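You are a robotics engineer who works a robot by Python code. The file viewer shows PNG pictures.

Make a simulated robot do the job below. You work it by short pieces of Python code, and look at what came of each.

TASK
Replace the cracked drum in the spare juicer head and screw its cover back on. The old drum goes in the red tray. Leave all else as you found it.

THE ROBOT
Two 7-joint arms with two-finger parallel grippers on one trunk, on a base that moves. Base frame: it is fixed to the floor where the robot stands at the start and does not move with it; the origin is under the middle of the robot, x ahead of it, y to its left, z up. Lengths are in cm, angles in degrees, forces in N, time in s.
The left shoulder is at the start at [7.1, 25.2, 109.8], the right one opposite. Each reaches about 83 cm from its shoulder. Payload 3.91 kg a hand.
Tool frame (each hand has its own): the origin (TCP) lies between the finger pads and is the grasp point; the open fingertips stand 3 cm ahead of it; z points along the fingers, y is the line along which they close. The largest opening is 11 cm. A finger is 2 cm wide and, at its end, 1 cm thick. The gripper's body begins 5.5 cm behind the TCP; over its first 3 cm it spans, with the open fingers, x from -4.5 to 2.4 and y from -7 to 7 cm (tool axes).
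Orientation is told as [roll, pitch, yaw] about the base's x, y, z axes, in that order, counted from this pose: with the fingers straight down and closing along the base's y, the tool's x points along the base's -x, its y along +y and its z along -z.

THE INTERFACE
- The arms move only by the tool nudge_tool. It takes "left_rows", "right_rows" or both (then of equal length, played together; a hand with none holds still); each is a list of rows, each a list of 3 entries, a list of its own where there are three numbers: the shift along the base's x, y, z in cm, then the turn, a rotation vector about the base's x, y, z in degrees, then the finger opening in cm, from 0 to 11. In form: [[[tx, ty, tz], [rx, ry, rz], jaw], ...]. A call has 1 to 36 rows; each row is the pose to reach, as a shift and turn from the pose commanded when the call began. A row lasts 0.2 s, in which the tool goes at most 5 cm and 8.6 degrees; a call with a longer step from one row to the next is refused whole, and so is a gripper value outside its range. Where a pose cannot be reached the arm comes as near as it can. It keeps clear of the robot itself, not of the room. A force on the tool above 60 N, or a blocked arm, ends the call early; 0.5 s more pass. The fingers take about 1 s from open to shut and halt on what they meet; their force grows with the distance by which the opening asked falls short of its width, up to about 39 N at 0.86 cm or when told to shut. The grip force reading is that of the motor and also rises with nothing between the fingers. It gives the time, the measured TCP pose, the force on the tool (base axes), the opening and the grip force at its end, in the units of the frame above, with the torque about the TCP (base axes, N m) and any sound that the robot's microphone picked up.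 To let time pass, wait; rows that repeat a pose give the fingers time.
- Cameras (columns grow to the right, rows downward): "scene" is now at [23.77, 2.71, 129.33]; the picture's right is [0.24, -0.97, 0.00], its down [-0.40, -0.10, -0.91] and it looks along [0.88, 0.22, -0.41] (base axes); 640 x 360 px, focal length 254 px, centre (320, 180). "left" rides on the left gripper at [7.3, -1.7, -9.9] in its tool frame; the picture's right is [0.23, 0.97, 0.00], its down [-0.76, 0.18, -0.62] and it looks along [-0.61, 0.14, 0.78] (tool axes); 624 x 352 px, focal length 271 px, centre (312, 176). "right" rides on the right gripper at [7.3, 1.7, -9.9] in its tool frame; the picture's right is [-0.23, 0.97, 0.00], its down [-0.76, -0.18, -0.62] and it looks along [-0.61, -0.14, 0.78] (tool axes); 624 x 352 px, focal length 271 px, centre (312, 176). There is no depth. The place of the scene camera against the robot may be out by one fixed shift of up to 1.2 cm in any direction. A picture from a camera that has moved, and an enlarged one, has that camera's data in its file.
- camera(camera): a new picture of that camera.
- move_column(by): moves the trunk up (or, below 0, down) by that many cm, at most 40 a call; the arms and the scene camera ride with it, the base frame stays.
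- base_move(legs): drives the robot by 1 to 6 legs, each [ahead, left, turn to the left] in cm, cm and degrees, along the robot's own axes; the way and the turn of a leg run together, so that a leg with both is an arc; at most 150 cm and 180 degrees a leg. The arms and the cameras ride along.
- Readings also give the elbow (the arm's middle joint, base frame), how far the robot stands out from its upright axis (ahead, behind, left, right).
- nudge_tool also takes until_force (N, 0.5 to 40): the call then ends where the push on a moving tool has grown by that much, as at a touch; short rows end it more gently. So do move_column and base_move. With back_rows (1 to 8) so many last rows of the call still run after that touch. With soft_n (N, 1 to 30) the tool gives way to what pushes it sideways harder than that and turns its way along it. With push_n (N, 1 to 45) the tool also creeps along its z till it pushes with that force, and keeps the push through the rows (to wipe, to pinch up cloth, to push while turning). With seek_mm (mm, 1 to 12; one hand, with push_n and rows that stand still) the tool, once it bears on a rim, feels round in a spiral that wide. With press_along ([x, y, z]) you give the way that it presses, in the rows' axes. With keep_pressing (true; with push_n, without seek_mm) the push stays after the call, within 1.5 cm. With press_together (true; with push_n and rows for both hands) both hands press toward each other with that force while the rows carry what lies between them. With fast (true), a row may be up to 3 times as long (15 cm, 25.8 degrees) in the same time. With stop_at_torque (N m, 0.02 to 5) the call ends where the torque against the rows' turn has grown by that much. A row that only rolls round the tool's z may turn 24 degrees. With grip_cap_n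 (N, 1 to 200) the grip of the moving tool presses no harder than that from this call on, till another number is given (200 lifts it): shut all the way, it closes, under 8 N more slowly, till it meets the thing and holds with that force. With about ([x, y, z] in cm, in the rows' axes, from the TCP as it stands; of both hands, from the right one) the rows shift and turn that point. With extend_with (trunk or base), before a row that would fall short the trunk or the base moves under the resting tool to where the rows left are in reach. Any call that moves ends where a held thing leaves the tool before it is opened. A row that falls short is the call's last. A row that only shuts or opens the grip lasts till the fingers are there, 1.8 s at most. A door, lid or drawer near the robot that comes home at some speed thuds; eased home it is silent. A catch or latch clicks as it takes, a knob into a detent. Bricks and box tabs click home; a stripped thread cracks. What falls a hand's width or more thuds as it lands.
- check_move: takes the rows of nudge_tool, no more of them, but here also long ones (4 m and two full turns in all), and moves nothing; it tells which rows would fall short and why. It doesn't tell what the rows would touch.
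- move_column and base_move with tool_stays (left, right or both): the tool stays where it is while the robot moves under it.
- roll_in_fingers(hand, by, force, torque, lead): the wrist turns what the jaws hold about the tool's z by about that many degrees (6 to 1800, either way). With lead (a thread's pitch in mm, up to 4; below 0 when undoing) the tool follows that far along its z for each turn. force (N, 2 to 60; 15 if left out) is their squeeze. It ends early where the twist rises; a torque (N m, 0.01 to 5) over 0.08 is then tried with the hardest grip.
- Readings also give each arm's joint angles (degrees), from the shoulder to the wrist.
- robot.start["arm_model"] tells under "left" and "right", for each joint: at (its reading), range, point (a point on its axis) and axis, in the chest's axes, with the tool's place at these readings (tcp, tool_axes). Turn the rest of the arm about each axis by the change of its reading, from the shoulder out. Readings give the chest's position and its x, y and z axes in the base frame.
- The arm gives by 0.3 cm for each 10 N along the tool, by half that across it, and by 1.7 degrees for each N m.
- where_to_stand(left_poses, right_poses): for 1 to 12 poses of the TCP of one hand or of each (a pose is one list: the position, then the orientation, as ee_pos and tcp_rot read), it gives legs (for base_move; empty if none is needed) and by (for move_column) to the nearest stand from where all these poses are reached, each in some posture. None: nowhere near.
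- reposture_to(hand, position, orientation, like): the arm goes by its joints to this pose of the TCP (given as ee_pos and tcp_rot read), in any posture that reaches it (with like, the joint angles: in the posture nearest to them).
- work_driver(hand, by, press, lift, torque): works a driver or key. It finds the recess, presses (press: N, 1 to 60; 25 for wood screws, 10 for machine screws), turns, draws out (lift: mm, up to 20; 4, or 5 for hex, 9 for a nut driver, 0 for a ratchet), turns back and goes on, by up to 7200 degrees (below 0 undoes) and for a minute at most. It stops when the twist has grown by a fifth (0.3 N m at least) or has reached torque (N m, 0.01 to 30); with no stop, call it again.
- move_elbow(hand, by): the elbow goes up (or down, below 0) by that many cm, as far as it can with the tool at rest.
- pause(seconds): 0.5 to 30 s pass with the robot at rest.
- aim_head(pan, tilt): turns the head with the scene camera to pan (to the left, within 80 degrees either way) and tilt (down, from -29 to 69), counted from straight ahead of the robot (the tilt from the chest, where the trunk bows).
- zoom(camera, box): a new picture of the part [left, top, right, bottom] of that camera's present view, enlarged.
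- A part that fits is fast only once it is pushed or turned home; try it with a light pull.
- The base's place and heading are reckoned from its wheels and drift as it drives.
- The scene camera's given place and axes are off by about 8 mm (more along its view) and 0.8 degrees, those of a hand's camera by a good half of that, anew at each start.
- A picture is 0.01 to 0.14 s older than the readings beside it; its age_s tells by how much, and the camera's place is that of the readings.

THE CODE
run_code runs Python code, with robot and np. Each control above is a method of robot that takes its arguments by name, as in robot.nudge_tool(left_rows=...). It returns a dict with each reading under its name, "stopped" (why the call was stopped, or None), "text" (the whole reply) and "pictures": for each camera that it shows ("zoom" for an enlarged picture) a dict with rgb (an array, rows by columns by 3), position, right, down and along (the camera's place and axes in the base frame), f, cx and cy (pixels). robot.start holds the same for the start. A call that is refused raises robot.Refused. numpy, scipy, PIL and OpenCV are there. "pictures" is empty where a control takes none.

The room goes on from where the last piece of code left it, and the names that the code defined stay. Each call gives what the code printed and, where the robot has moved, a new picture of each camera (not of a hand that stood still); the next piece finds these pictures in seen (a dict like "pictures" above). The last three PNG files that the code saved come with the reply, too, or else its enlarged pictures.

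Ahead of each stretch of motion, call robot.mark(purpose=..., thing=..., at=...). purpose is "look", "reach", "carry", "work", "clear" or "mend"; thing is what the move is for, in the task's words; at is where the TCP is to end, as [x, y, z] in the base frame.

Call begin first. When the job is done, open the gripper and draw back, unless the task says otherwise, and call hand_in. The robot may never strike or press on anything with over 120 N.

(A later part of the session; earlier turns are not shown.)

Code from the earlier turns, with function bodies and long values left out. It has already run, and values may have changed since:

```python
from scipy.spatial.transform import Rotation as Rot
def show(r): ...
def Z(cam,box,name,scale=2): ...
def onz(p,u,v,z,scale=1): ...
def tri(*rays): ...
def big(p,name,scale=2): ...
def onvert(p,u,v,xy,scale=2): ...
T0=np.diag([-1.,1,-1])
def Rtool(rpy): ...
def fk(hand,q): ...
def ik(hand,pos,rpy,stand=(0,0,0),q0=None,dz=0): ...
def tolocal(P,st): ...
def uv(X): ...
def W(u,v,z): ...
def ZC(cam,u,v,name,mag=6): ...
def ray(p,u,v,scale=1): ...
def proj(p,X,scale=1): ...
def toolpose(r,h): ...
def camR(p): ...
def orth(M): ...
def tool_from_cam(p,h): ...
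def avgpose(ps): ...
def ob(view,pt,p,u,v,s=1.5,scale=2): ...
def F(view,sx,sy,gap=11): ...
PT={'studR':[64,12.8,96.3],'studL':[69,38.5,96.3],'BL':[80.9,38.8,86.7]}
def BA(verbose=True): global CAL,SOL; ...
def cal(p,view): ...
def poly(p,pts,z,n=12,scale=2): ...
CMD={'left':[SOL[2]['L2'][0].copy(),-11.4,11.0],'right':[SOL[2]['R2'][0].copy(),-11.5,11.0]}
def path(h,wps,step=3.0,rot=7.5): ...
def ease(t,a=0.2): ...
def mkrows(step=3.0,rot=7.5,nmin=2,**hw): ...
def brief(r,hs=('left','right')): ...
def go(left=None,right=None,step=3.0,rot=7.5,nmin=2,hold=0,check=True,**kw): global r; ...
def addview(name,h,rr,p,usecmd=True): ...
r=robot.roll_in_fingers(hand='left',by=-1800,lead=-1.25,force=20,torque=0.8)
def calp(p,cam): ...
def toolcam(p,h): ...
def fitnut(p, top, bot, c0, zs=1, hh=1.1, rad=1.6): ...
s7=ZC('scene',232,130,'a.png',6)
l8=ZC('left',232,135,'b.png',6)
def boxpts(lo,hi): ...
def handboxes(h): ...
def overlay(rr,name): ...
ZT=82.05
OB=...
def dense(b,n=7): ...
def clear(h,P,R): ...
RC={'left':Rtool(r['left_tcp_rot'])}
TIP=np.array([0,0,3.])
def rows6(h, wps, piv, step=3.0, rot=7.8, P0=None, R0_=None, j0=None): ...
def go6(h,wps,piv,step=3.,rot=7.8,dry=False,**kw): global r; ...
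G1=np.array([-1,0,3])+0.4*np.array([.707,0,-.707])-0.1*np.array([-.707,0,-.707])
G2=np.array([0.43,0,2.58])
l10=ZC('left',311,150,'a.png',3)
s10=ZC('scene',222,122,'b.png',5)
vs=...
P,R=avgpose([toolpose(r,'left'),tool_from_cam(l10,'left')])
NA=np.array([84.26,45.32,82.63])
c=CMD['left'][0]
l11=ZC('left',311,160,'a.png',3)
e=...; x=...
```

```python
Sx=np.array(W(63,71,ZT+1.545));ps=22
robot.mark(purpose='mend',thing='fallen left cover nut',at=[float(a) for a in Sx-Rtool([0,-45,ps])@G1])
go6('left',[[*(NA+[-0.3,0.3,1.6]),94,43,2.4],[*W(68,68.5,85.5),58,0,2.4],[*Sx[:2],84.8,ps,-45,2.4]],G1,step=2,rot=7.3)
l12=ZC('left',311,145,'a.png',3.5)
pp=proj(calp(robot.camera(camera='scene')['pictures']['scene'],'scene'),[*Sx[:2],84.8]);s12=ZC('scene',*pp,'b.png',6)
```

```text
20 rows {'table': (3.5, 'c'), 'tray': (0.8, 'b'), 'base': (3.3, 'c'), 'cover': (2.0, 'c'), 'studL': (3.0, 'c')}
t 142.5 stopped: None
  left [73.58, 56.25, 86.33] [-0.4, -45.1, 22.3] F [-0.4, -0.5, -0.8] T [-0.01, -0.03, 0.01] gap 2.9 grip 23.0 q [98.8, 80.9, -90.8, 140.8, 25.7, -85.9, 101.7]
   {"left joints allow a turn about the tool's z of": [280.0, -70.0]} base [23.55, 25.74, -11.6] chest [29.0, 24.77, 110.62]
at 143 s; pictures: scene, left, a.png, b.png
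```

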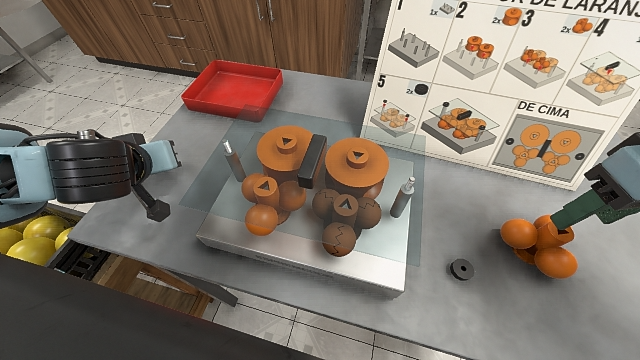

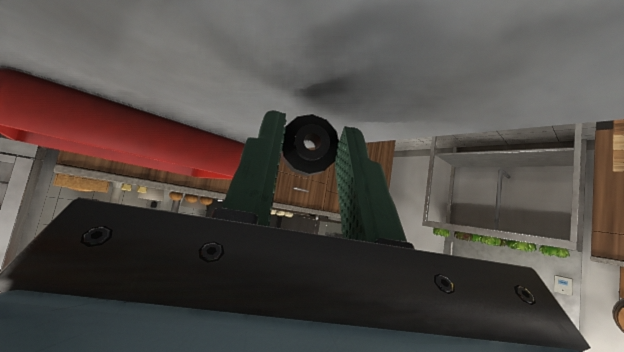

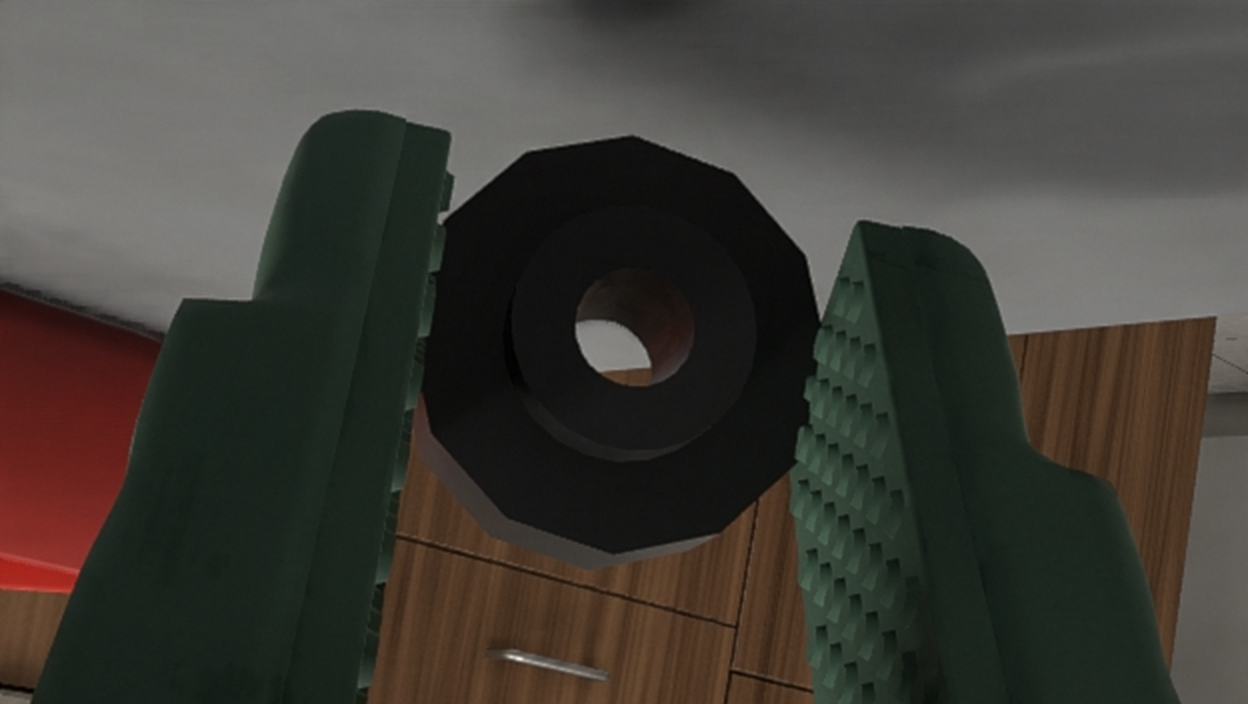

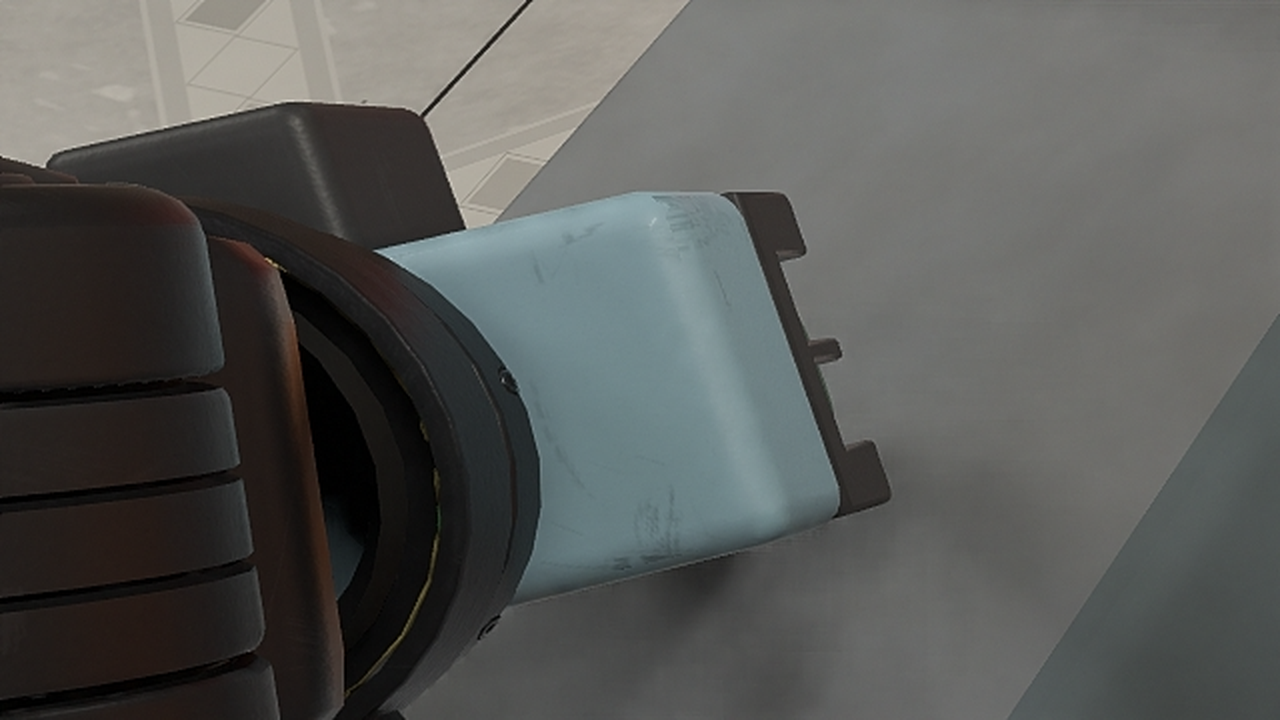

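```python
x,e=fitnut(toolcam(l12,'left'),{0:(633,135),1:(735,173),2:(806,256),5:(720,533),6:(614,554),7:(505,517),8:(430,433),10:(446,218),11:(526,152)},{6:(594,569),7:(490,535)},[-.3,0,2.4]);print(x,e)
ax=Rot.from_rotvec([x[3],x[4],0],degrees=True).as_matrix()[:,2];cN=x[:3]+0.55*ax
for p_ in (-45,-43,-41):
    R=Rtool([0,p_,0]);print(p_,'axis',R@ax,'centre above low corner',(R@(cN-[.97,0,3]))[2])
print(cN)
```

```text
[ -0.14  -0.01   2.45   0.41 -45.43 353.58] 1.2
-45 axis [ 1.   -0.01  0.01] centre above low corner 1.1768940021816163
-43 axis [ 1.   -0.01 -0.03] centre above low corner 1.1430608710585128
-41 axis [ 1.   -0.01 -0.06] centre above low corner 1.1078350963390535
[-0.53 -0.01  2.84]
at 143 s; pictures: none, as the robot has not moved
```

```python
go6('left',[[*Sx[:2],83.3,ps,-45,2.4]],G1,step=0.13,until_force=1.5)
c=CMD['left'][0];go(left=[[*c,CMD['left'][1],3.8]],nmin=3,hold=1)
l13=ZC('left',311,145,'a.png',3.5)
```

```text
13 rows {'table': (2.0, 'c'), 'tray': (15.7, 'b'), 'base': (3.6, 'c'), 'cover': (3.2, 'w'), 'studL': (7.1, 'b')}
t 145.3 stopped: stopped in row 12 (left hand): the force on the tool changed by as much as was asked; the commanded pose now lies on the row's line, as far along as the tool got
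  left [73.48, 56.43, 85.03] [-0.4, -45.0, 22.2] F [-0.1, 0.0, 0.3] T [0.06, 0.0, -0.05] gap 2.9 grip 23.1 q [97.0, 80.4, -91.6, 140.0, 23.6, -85.0, 102.8]
   {"left joints allow a turn about the tool's z of": [280.0, -70.0], 'stopped in row 12 (left hand)': "the force on the tool changed by as much as was asked; the commanded pose now lies on the row's line, as far along as the tool got"} base [23.55, 25.74, -11.6] chest [29.0, 24.76, 110.62]
t 146.3 stopped: None
  left [73.48, 56.38, 85.03] [-0.4, -45.0, 22.2] F [0.8, -0.1, -0.3] T [-0.01, 0.0, 0.03] gap 3.83 grip 0.1 q [97.0, 80.3, -91.5, 140.0, 23.6, -85.1, 102.8]
   {'left_mean force': [0.05, -0.11, -0.12], 'right_mean force': [0.33, 0.01, -0.09], "left joints allow a turn about the tool's z of": [280.0, -70.0]} base [23.55, 25.74, -11.6] chest [29.0, 24.76, 110.62]
at 146 s; pictures: scene, left, a.png
```

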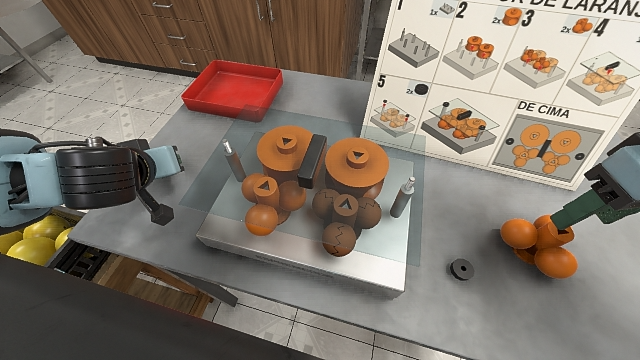

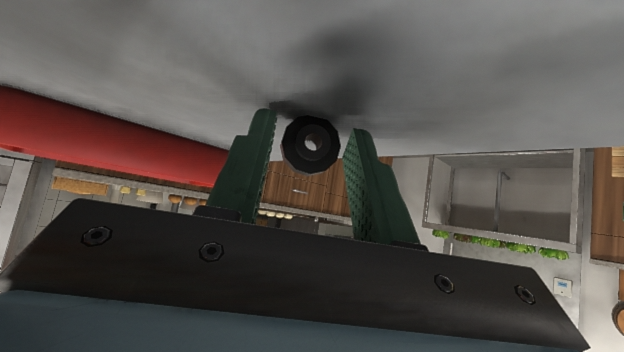

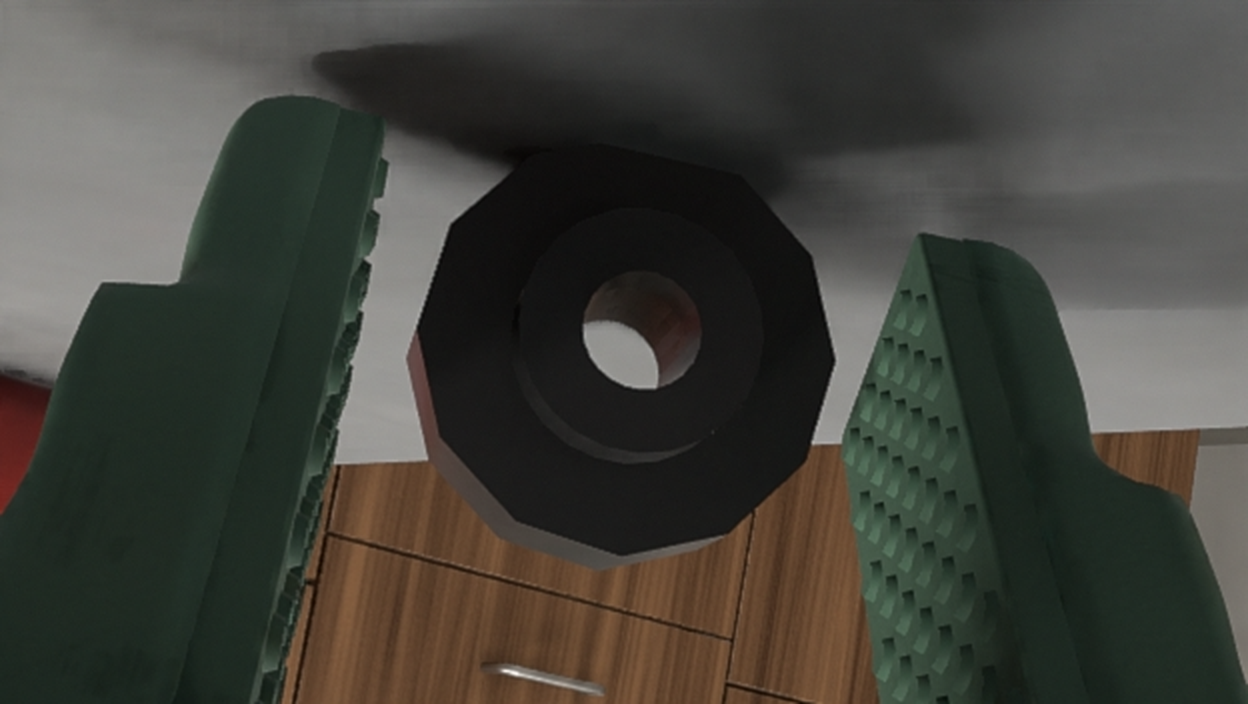

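```python
P,R=avgpose([toolpose(r,'left'),tool_from_cam(l13,'left')]);NS=P+R@(cN+[0,0.05,0]);print(NS,Sx)
CMD['left'][0]=P
robot.mark(purpose='mend',thing='fallen left cover nut',at=[float(a) for a in NS-Rtool([0,45,ps])@G2])
a0=P+RC['left']@G2
go6('left',[[*(a0+[0,0,0.9]),ps,-41,5.2],[*(NS+[0,0,1.5]),ps,0,5.5],[*(NS+[0,0,0.9]),ps,45,5]],G2,step=2,rot=7.3)
l14=ZC('left',311,145,'a.png',3.5)
```

```text
[75.64 57.23 83.42] [75.79 57.15 83.59]
14 rows {'table': (2.2, 'c'), 'tray': (3.8, 'b'), 'base': (3.6, 'c'), 'cover': (3.4, 'w'), 'studL': (7.1, 'b')}
t 149.7 stopped: None
  left [77.7, 58.02, 85.84] [0.2, 45.4, 22.0] F [-0.4, -0.2, 0.5] T [0.02, 0.01, -0.01] gap 4.95 grip 0.0 q [104.1, 56.6, -82.3, 65.2, 115.9, -114.5, 46.7]
   {"left joints allow a turn about the tool's z of": [220.0, -130.0]} base [23.55, 25.74, -11.6] chest [29.02, 24.76, 110.6]
at 150 s; pictures: scene, left, a.png
```

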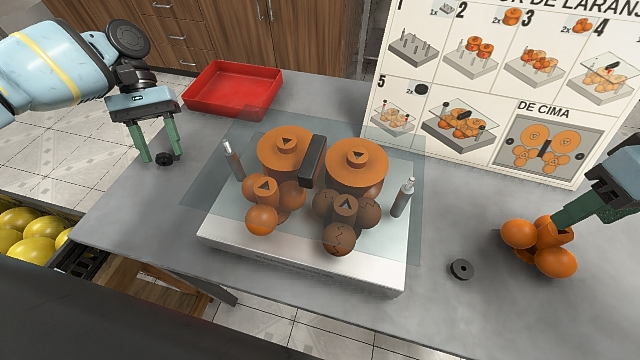

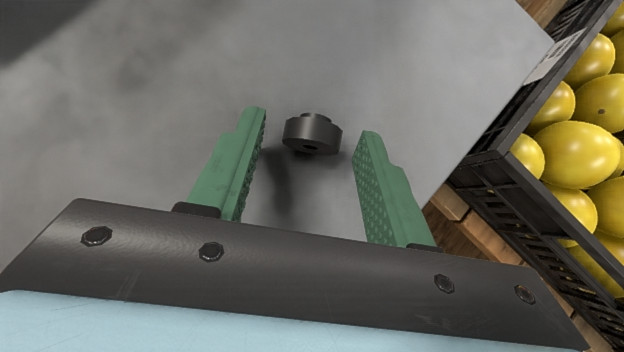

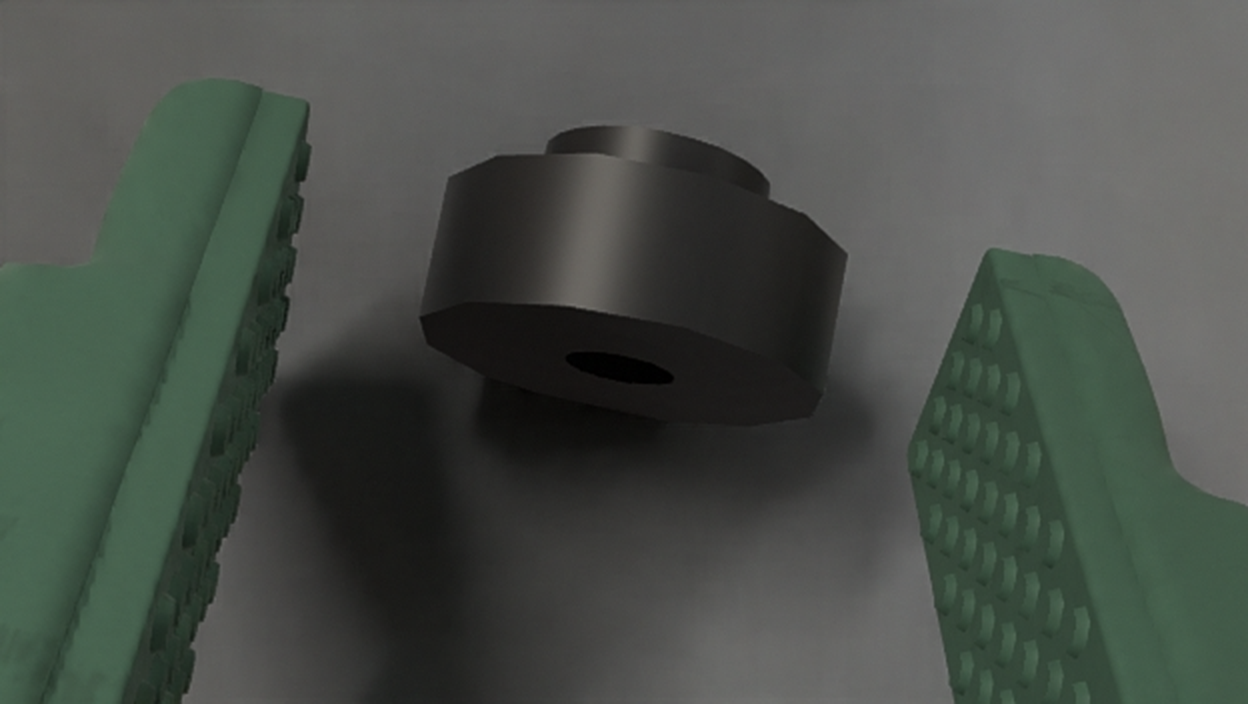

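```python
p=toolcam(l14,'left');P,R=avgpose([toolpose(r,'left'),tool_from_cam(l14,'left')])
top={0:(420,317),1:(463,303),2:(562,305),3:(684,328),4:(779,360),5:(823,393),6:(813,416),7:(751,426),11:(427,343)};bot={0:(448,178),1:(495,156),2:(596,154),4:(805,214),5:(848,255)}
x,e=fitnut(p,top,bot,[-.5,0,2.8]);print(x,e)
ax=Rot.from_rotvec([x[3],x[4],0],degrees=True).as_matrix()[:,2];cN=x[:3]+0.55*ax;NS2=P+R@cN;print(cN,NS2,R@ax)
```

```text
[ -0.52   0.06   2.69  -1.53  45.04 277.39] 1.2
[-0.13  0.07  3.08] [75.71 57.24 83.6 ] [-0.94 -0.35  0.01]
at 150 s; pictures: none, as the robot has not moved
```

```python
CMD['left'][0]=P
go6('left',[[*(NS2+[0,0,0.03]),ps,45,4.2]],G2,step=0.3,until_force=3)
c=CMD['left'][0];go(left=[[*c,CMD['left'][1],2.4]],nmin=1,hold=1)
l15=ZC('left',311,145,'a.png',3.5)
NE=np.array(W(75.2,70,ZT+1.1))
if r['left_finger_gap']>2.7 and r['left_grasp_force']>10:
    robot.mark(purpose='mend',thing='fallen left cover nut',at=[float(a) for a in NE-Rtool([0,-45,8])@G2])
    go6('left',[[*(NS2+[0,0,1.3]),ps,42,2.4],[*W(69,70.5,85.3),15,0,2.4],[*NE[:2],84.2,8,-45,2.4]],G2,step=2,rot=7.3)
    l16=ZC('left',311,135,'b.png',3.5)
```

```text
3 rows {'table': (3.8, 'b'), 'tray': (3.3, 'b'), 'base': (14.0, 'b'), 'cover': (14.2, 'b'), 'studL': (16.9, 'c')}
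t 150.6 stopped: None
  left [77.68, 57.98, 85.41] [-0.1, 44.9, 22.1] F [-1.1, 0.2, 0.0] T [0.02, 0.0, -0.04] gap 4.24 grip 0.1 q [103.4, 56.5, -82.2, 65.2, 115.4, -113.6, 46.2]
   {"left joints allow a turn about the tool's z of": [210.0, -130.0]} base [23.55, 25.74, -11.6] chest [29.0, 24.76, 110.6]
t 151.4 stopped: None
  left [77.68, 57.99, 85.4] [0.0, 44.9, 22.1] F [-0.6, -0.7, -1.0] T [0.0, -0.01, 0.02] gap 2.9 grip 22.5 q [103.4, 56.5, -82.2, 65.1, 115.4, -113.6, 46.2]
   {'left_mean force': [0.1, -0.05, 0.13], 'right_mean force': [0.07, -0.22, -0.01], "left joints allow a turn about the tool's z of": [210.0, -130.0]} base [23.55, 25.74, -11.6] chest [29.0, 24.76, 110.6]
15 rows {'table': (3.5, 'c'), 'tray': (3.3, 'b'), 'base': (6.0, 'c'), 'cover': (6.4, 'w'), 'studL': (6.9, 'w')}
t 154.9 stopped: None
  left [86.06, 53.65, 86.36] [-0.3, -45.1, 8.2] F [-0.6, -0.6, -0.4] T [0.03, -0.04, 0.01] gap 2.9 grip 23.0 q [102.2, 70.8, -87.0, 117.5, 33.3, -66.9, 80.5]
   {"left joints allow a turn about the tool's z of": [270.0, -100.0]} base [23.55, 25.74, -11.6] chest [29.0, 24.77, 110.64]
at 155 s; pictures: scene, left, a.png, b.png
```

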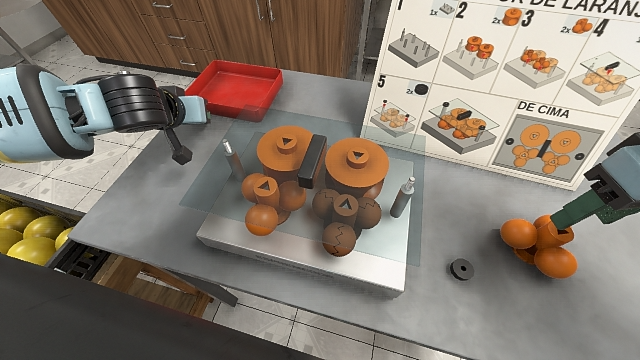

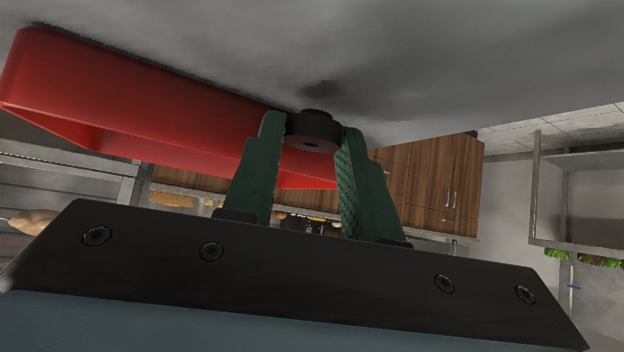

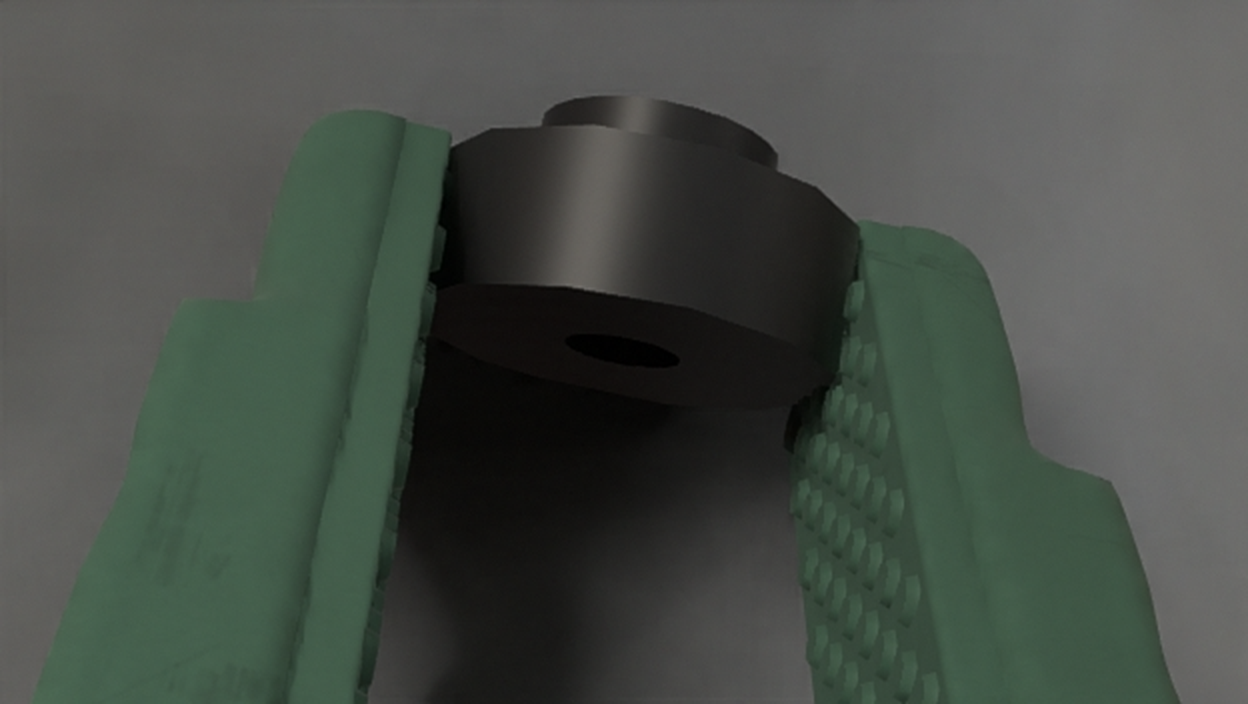

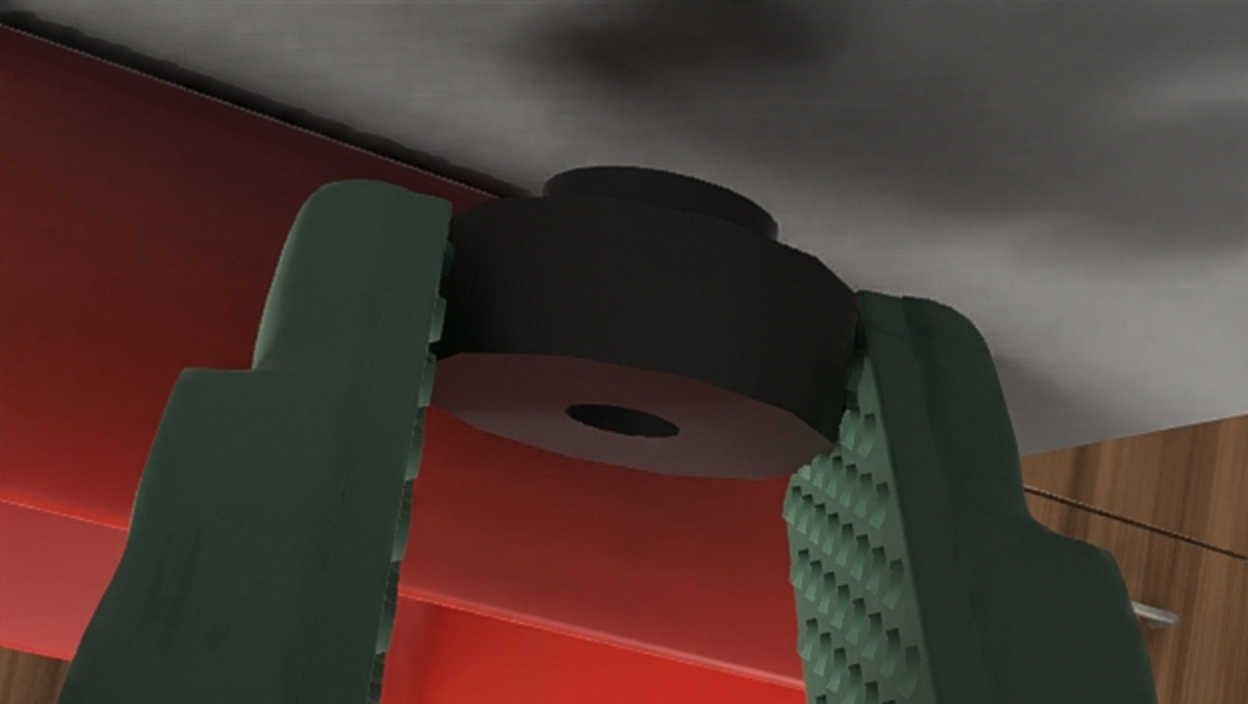

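```python
go6('left',[[*NE[:2],82.8,8,-45,2.4]],G2,step=0.13,until_force=1.5)
c=CMD['left'][0];go(left=[[*c,CMD['left'][1],4.2]],nmin=2,hold=1)
l17=ZC('left',311,135,'a.png',3.5)
P,R=avgpose([toolpose(r,'left'),tool_from_cam(l17,'left')]);NLt=P+R@G2;print(NLt)
HC=(PT['studL']+PT['studR'])[:2]/2
robot.mark(purpose='reach',thing='cover',at=[*map(float,HC),98.0])
go6('left',[[*(NLt+[-0.3,0,2.5]),8,-44,4.5],[*W(71,67,93),3,-25,4.5],[*W(65,56,100),-5,-6,4.5],[*W(61,41,100.3),-11,0,4.5],[*HC,98.4,-11.4,0,4.5]],TIP,step=3,rot=7)
l18=ZC('left',311,120,'b.png',2);s18=ZC('scene',315,170,'c.png',2.4)
```

```text
12 rows {'table': (2.1, 'c'), 'tray': (6.6, 'b'), 'base': (6.0, 'c'), 'cover': (6.0, 'w'), 'studL': (6.8, 'w')}
t 157.7 stopped: stopped in row 12 (left hand): the force on the tool changed by as much as was asked; the commanded pose now lies on the row's line, as far along as the tool got
  left [86.14, 53.59, 85.07] [-0.4, -45.2, 8.2] F [0.0, 0.4, 1.0] T [0.01, -0.01, -0.02] gap 2.9 grip 22.9 q [100.5, 70.3, -87.3, 116.8, 31.5, -65.9, 81.6]
   {"left joints allow a turn about the tool's z of": [270.0, -100.0], 'stopped in row 12 (left hand)': "the force on the tool changed by as much as was asked; the commanded pose now lies on the row's line, as far along as the tool got"} base [23.55, 25.74, -11.6] chest [28.99, 24.76, 110.64]
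t 158.7 stopped: None
  left [86.13, 53.59, 85.06] [-0.3, -44.9, 8.2] F [-0.2, -0.3, 0.1] T [0.0, -0.04, 0.02] gap 4.17 grip 0.0 q [100.5, 70.3, -87.3, 116.8, 31.5, -65.9, 81.6]
   {'left_mean force': [-0.25, -0.05, 0.03], 'right_mean force': [0.45, -0.22, -0.16], "left joints allow a turn about the tool's z of": [270.0, -100.0]} base [23.55, 25.74, -11.6] chest [29.0, 24.77, 110.64]
[87.59 53.71 82.98]
17 rows {'table': (2.2, 'c'), 'tray': (6.6, 'b'), 'base': (5.9, 'c'), 'cover': (6.0, 'c'), 'studL': (6.7, 'c')}
t 162.5 stopped: None
  left [66.91, 25.43, 101.49] [0.2, 0.1, -11.3] F [0.7, -0.2, -0.6] T [0.0, -0.01, 0.01] gap 4.48 grip 0.0 q [128.3, 27.8, -79.7, 112.4, 102.3, -100.4, 86.6]
   {"left joints allow a turn about the tool's z of": [260.0, -90.0]} base [23.55, 25.74, -11.6] chest [29.01, 24.75, 110.59]
at 162 s; pictures: scene, left, a.png, b.png, c.png
```

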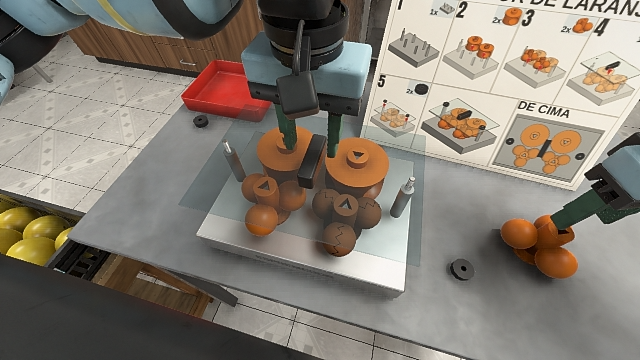

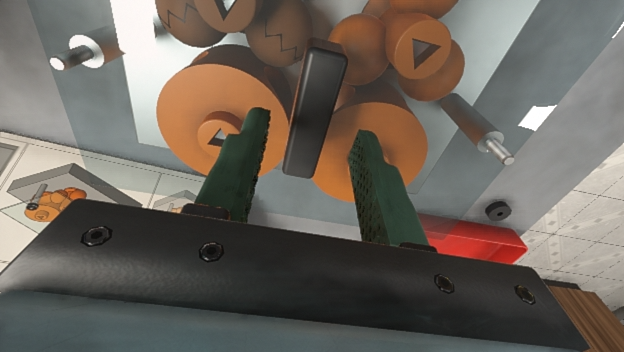

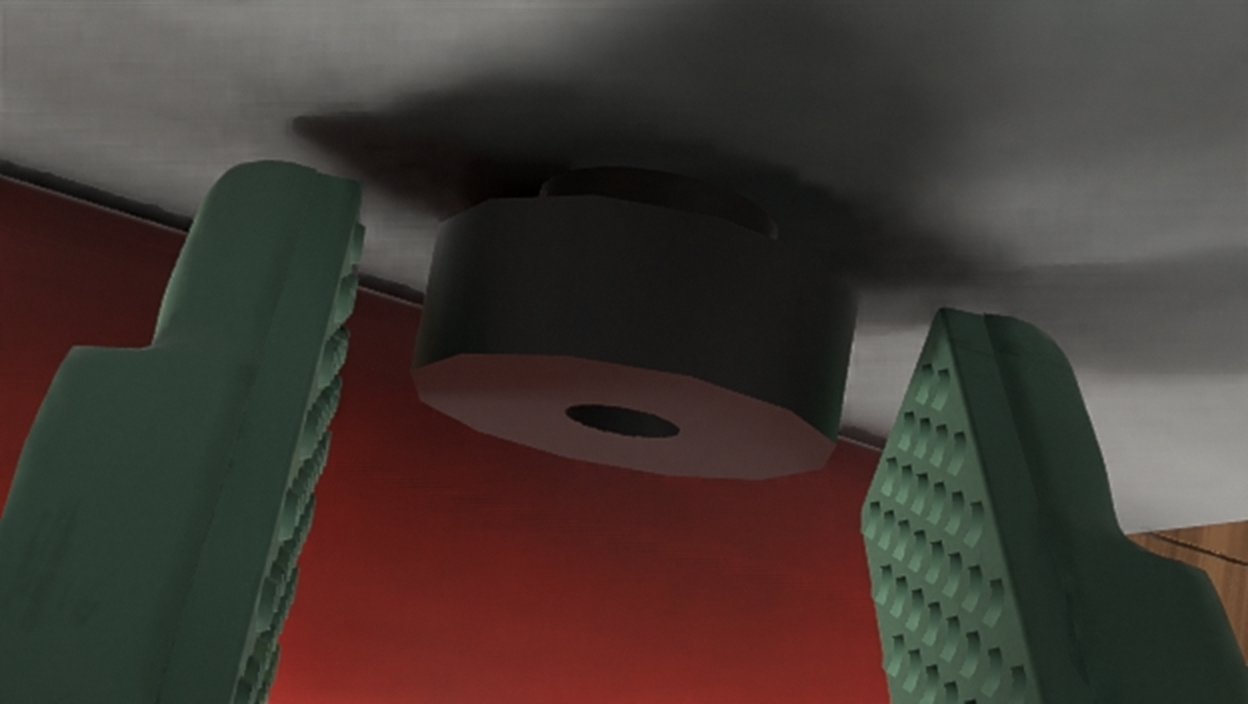

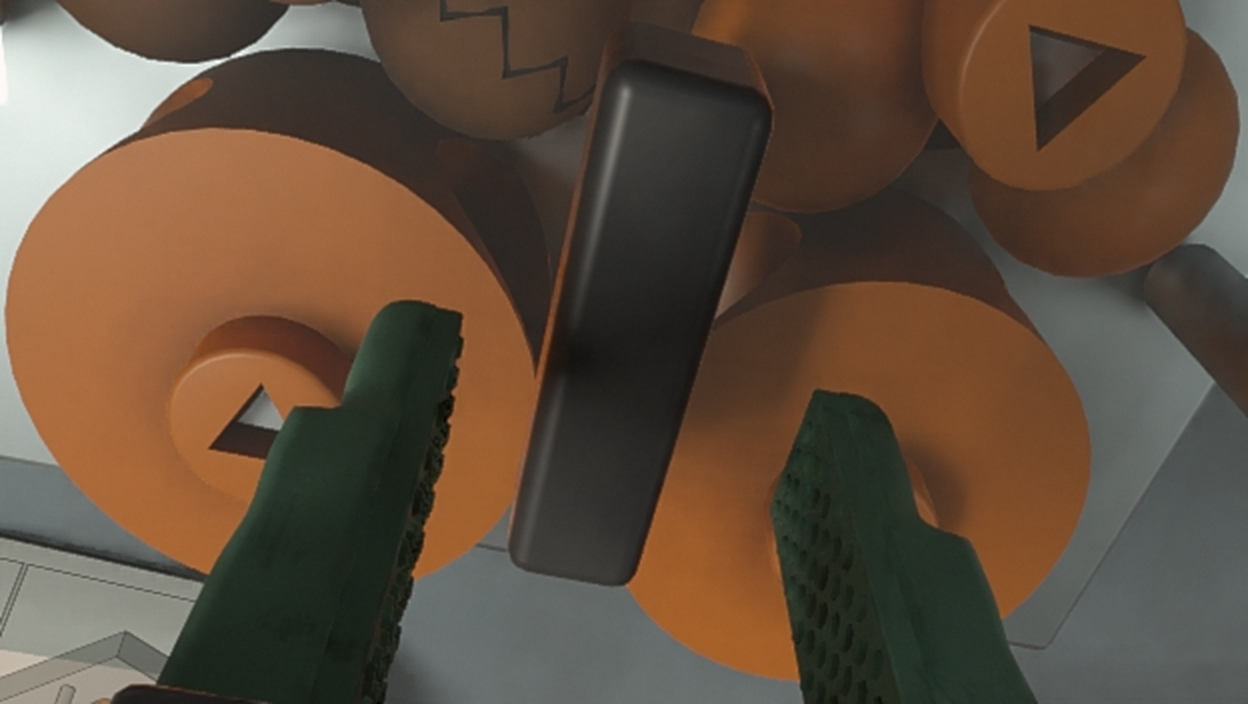

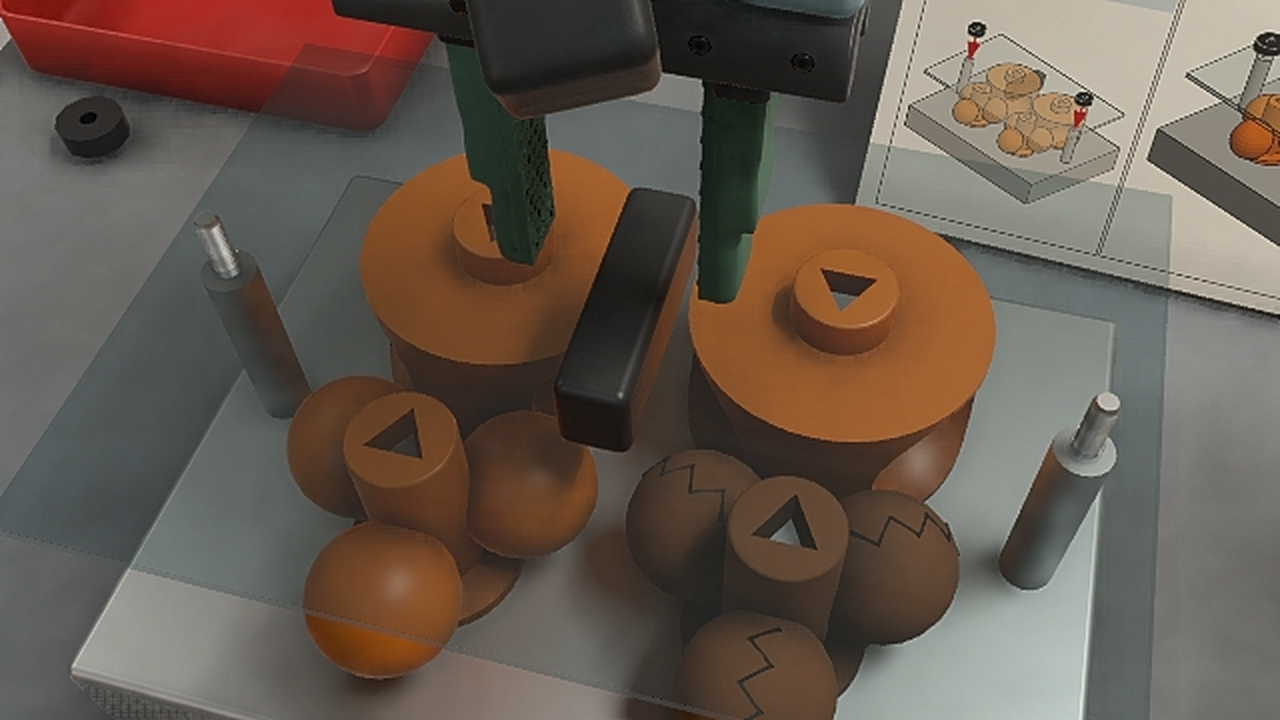

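```python
r18=r
l18a=ZC('left',75,58,'a.png',6);l18b=ZC('left',497,150,'b.png',6)
p=calp(l18,'left')
for z in (97.0,97.2): print(z,[uv(onz(p,u,v,z,2)) for u,v in [(610,55),(778,95),(632,588),(505,568)]])
print(uv(np.r_[HC,0]),uv(tool_from_cam(l18,'left')[0]))
print([onz(p,u,v,93.96,2) for u,v in [(1038,152),(1147,57),(1029,25)]],PT['ld0'],PT['ld1'],PT['ld2'])
print(onz(calp(s18,'scene'),88,117,83.7,2),NLt)
```

```text
97.0 [array([56.58, 37.  , 97.  ]), array([56.56, 39.13, 97.  ]), array([64.63, 39.18, 97.  ]), array([64.69, 37.02, 97.  ])]
97.2 [array([56.54, 36.99, 97.2 ]), array([56.51, 39.09, 97.2 ]), array([64.48, 39.14, 97.2 ]), array([64.53, 37.01, 97.2 ])]
[60.54 38.15  0.  ] [ 60.55  38.1  101.53]
[array([64.66, 31.76, 93.96]), array([63.26, 33.01, 93.96]), array([62.88, 31.15, 93.96])] [64.69 31.78 93.96] [63.29 33.05 93.96] [62.93 31.19 93.97]
[87.64 53.59 83.7 ] [87.59 53.71 82.98]
at 162 s; pictures: a.png, b.png
```

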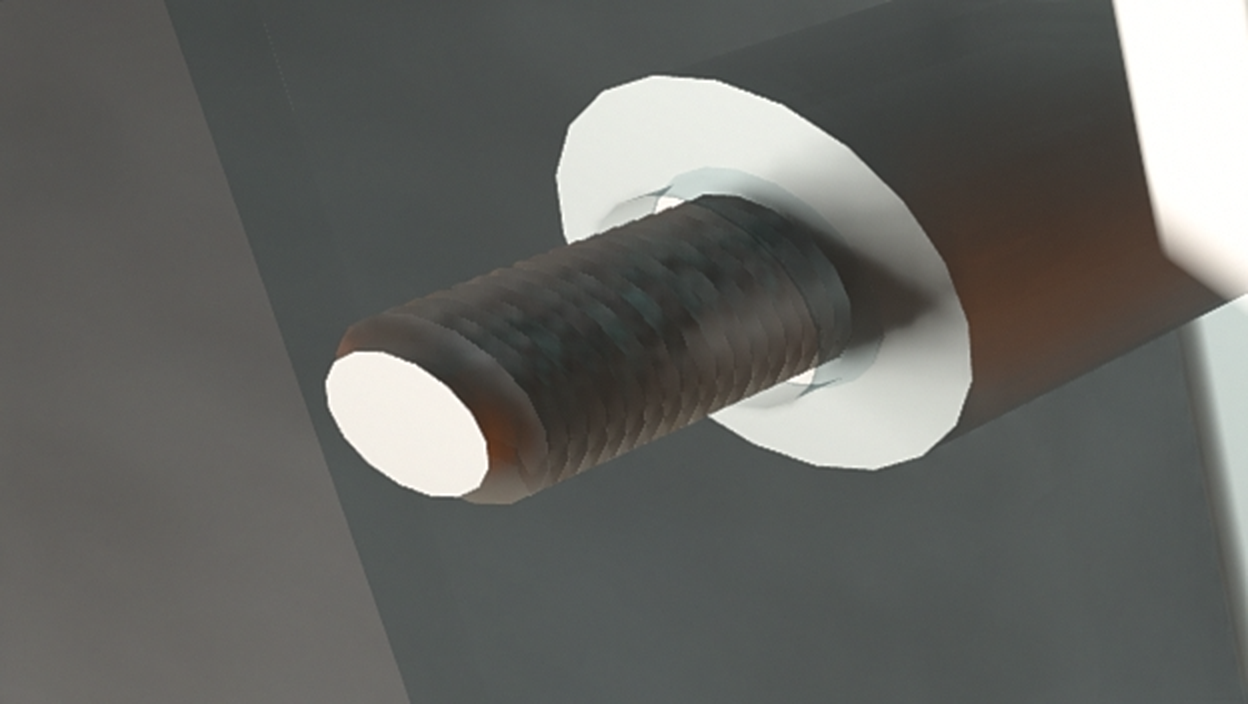

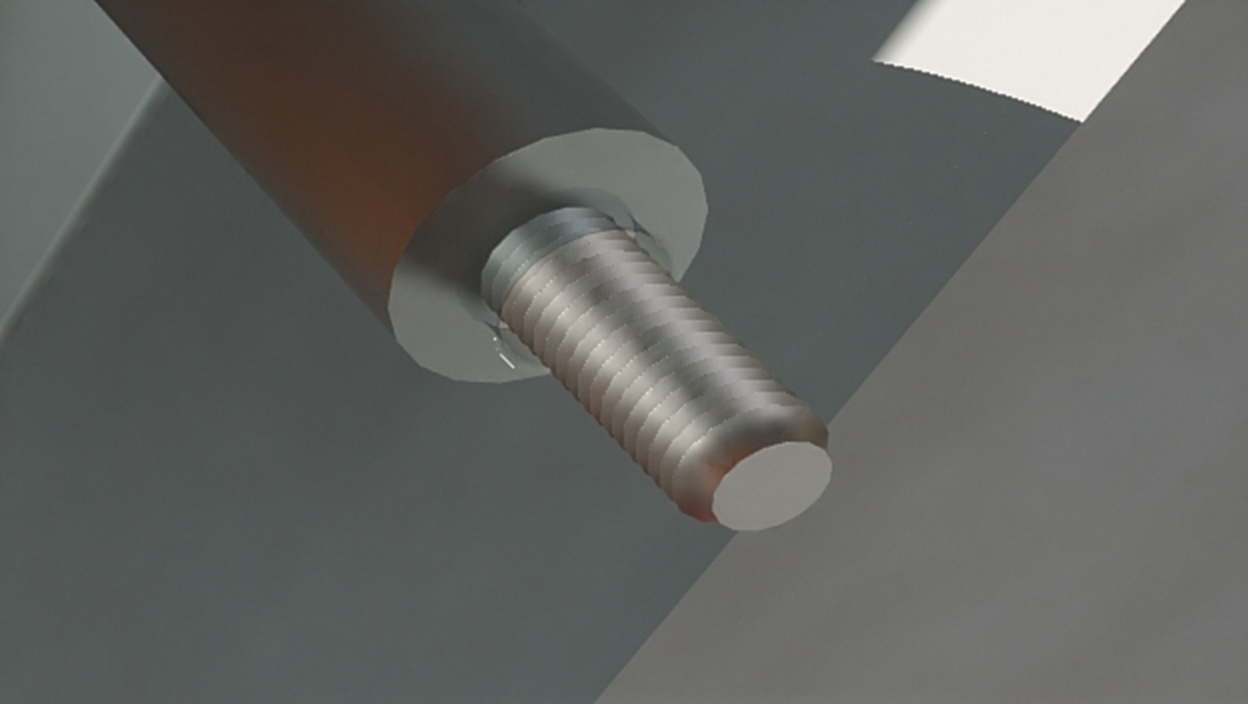

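```python
a=onz(calp(l18a,'left'),407,424,96.57,2);b=onz(calp(l18b,'left'),772,486,96.57,2)
print(a,b,np.linalg.norm(a-b),np.degrees(np.arctan2(*(b-a)[1::-1]))-90,(a+b)/2)
P,R=tool_from_cam(l18,'left');print(P,Rot.from_matrix(R@T0).as_euler('xyz',degrees=True))
CMD['left'][0]=P.copy();CMD['left'][1]=Rot.from_matrix(R@T0).as_euler('xyz',degrees=True)[2]
HC=((a+b)/2)[:2];HY=float(np.degrees(np.arctan2(*(b-a)[1::-1]))-90)
robot.mark(purpose='reach',thing='cover',at=[*map(float,HC),98.1])
go(left=[[*HC,98.1,HY,3.6]],step=1.0)
go(left=[[*HC,98.1,HY,0.9]],nmin=1,hold=2)
l19a=ZC('left',55,75,'a.png',4);l19b=ZC('left',505,175,'b.png',4);l19=ZC('left',311,130,'c.png',2);r19=r
```

```text
[64.13 12.12 96.57] [69.56 38.64 96.57] 27.072475953699005 -11.56511479220761 [66.85 25.38 96.57]
[ 66.89  25.38 101.53] [  0.37   0.09 -11.35]
t 163.8 stopped: None
  left [66.81, 25.31, 98.01] [-0.1, 0.1, -11.5] F [0.6, 0.4, 0.1] T [0.02, -0.02, -0.01] gap 3.78 grip 0.0 q [124.7, 28.6, -82.6, 114.5, 98.1, -97.0, 86.7]
   {"left joints allow a turn about the tool's z of": [260.0, -90.0]} base [23.55, 25.74, -11.6] chest [28.88, 24.7, 110.86]
t 165.0 stopped: None
  left [66.8, 25.3, 98.01] [0.0, 0.1, -11.5] F [0.8, 0.0, 0.1] T [0.01, -0.02, 0.03] gap 2.15 grip 39.2 q [124.7, 28.6, -82.6, 114.5, 98.1, -97.0, 86.7]
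   {'left_mean force': [-0.18, 0.16, 0.32], 'right_mean force': [0.07, 0.05, -0.11], "left joints allow a turn about the tool's z of": [260.0, -90.0]} base [23.55, 25.74, -11.6] chest [28.88, 24.69, 110.86]
at 165 s; pictures: scene, left, a.png, b.png, c.png
```

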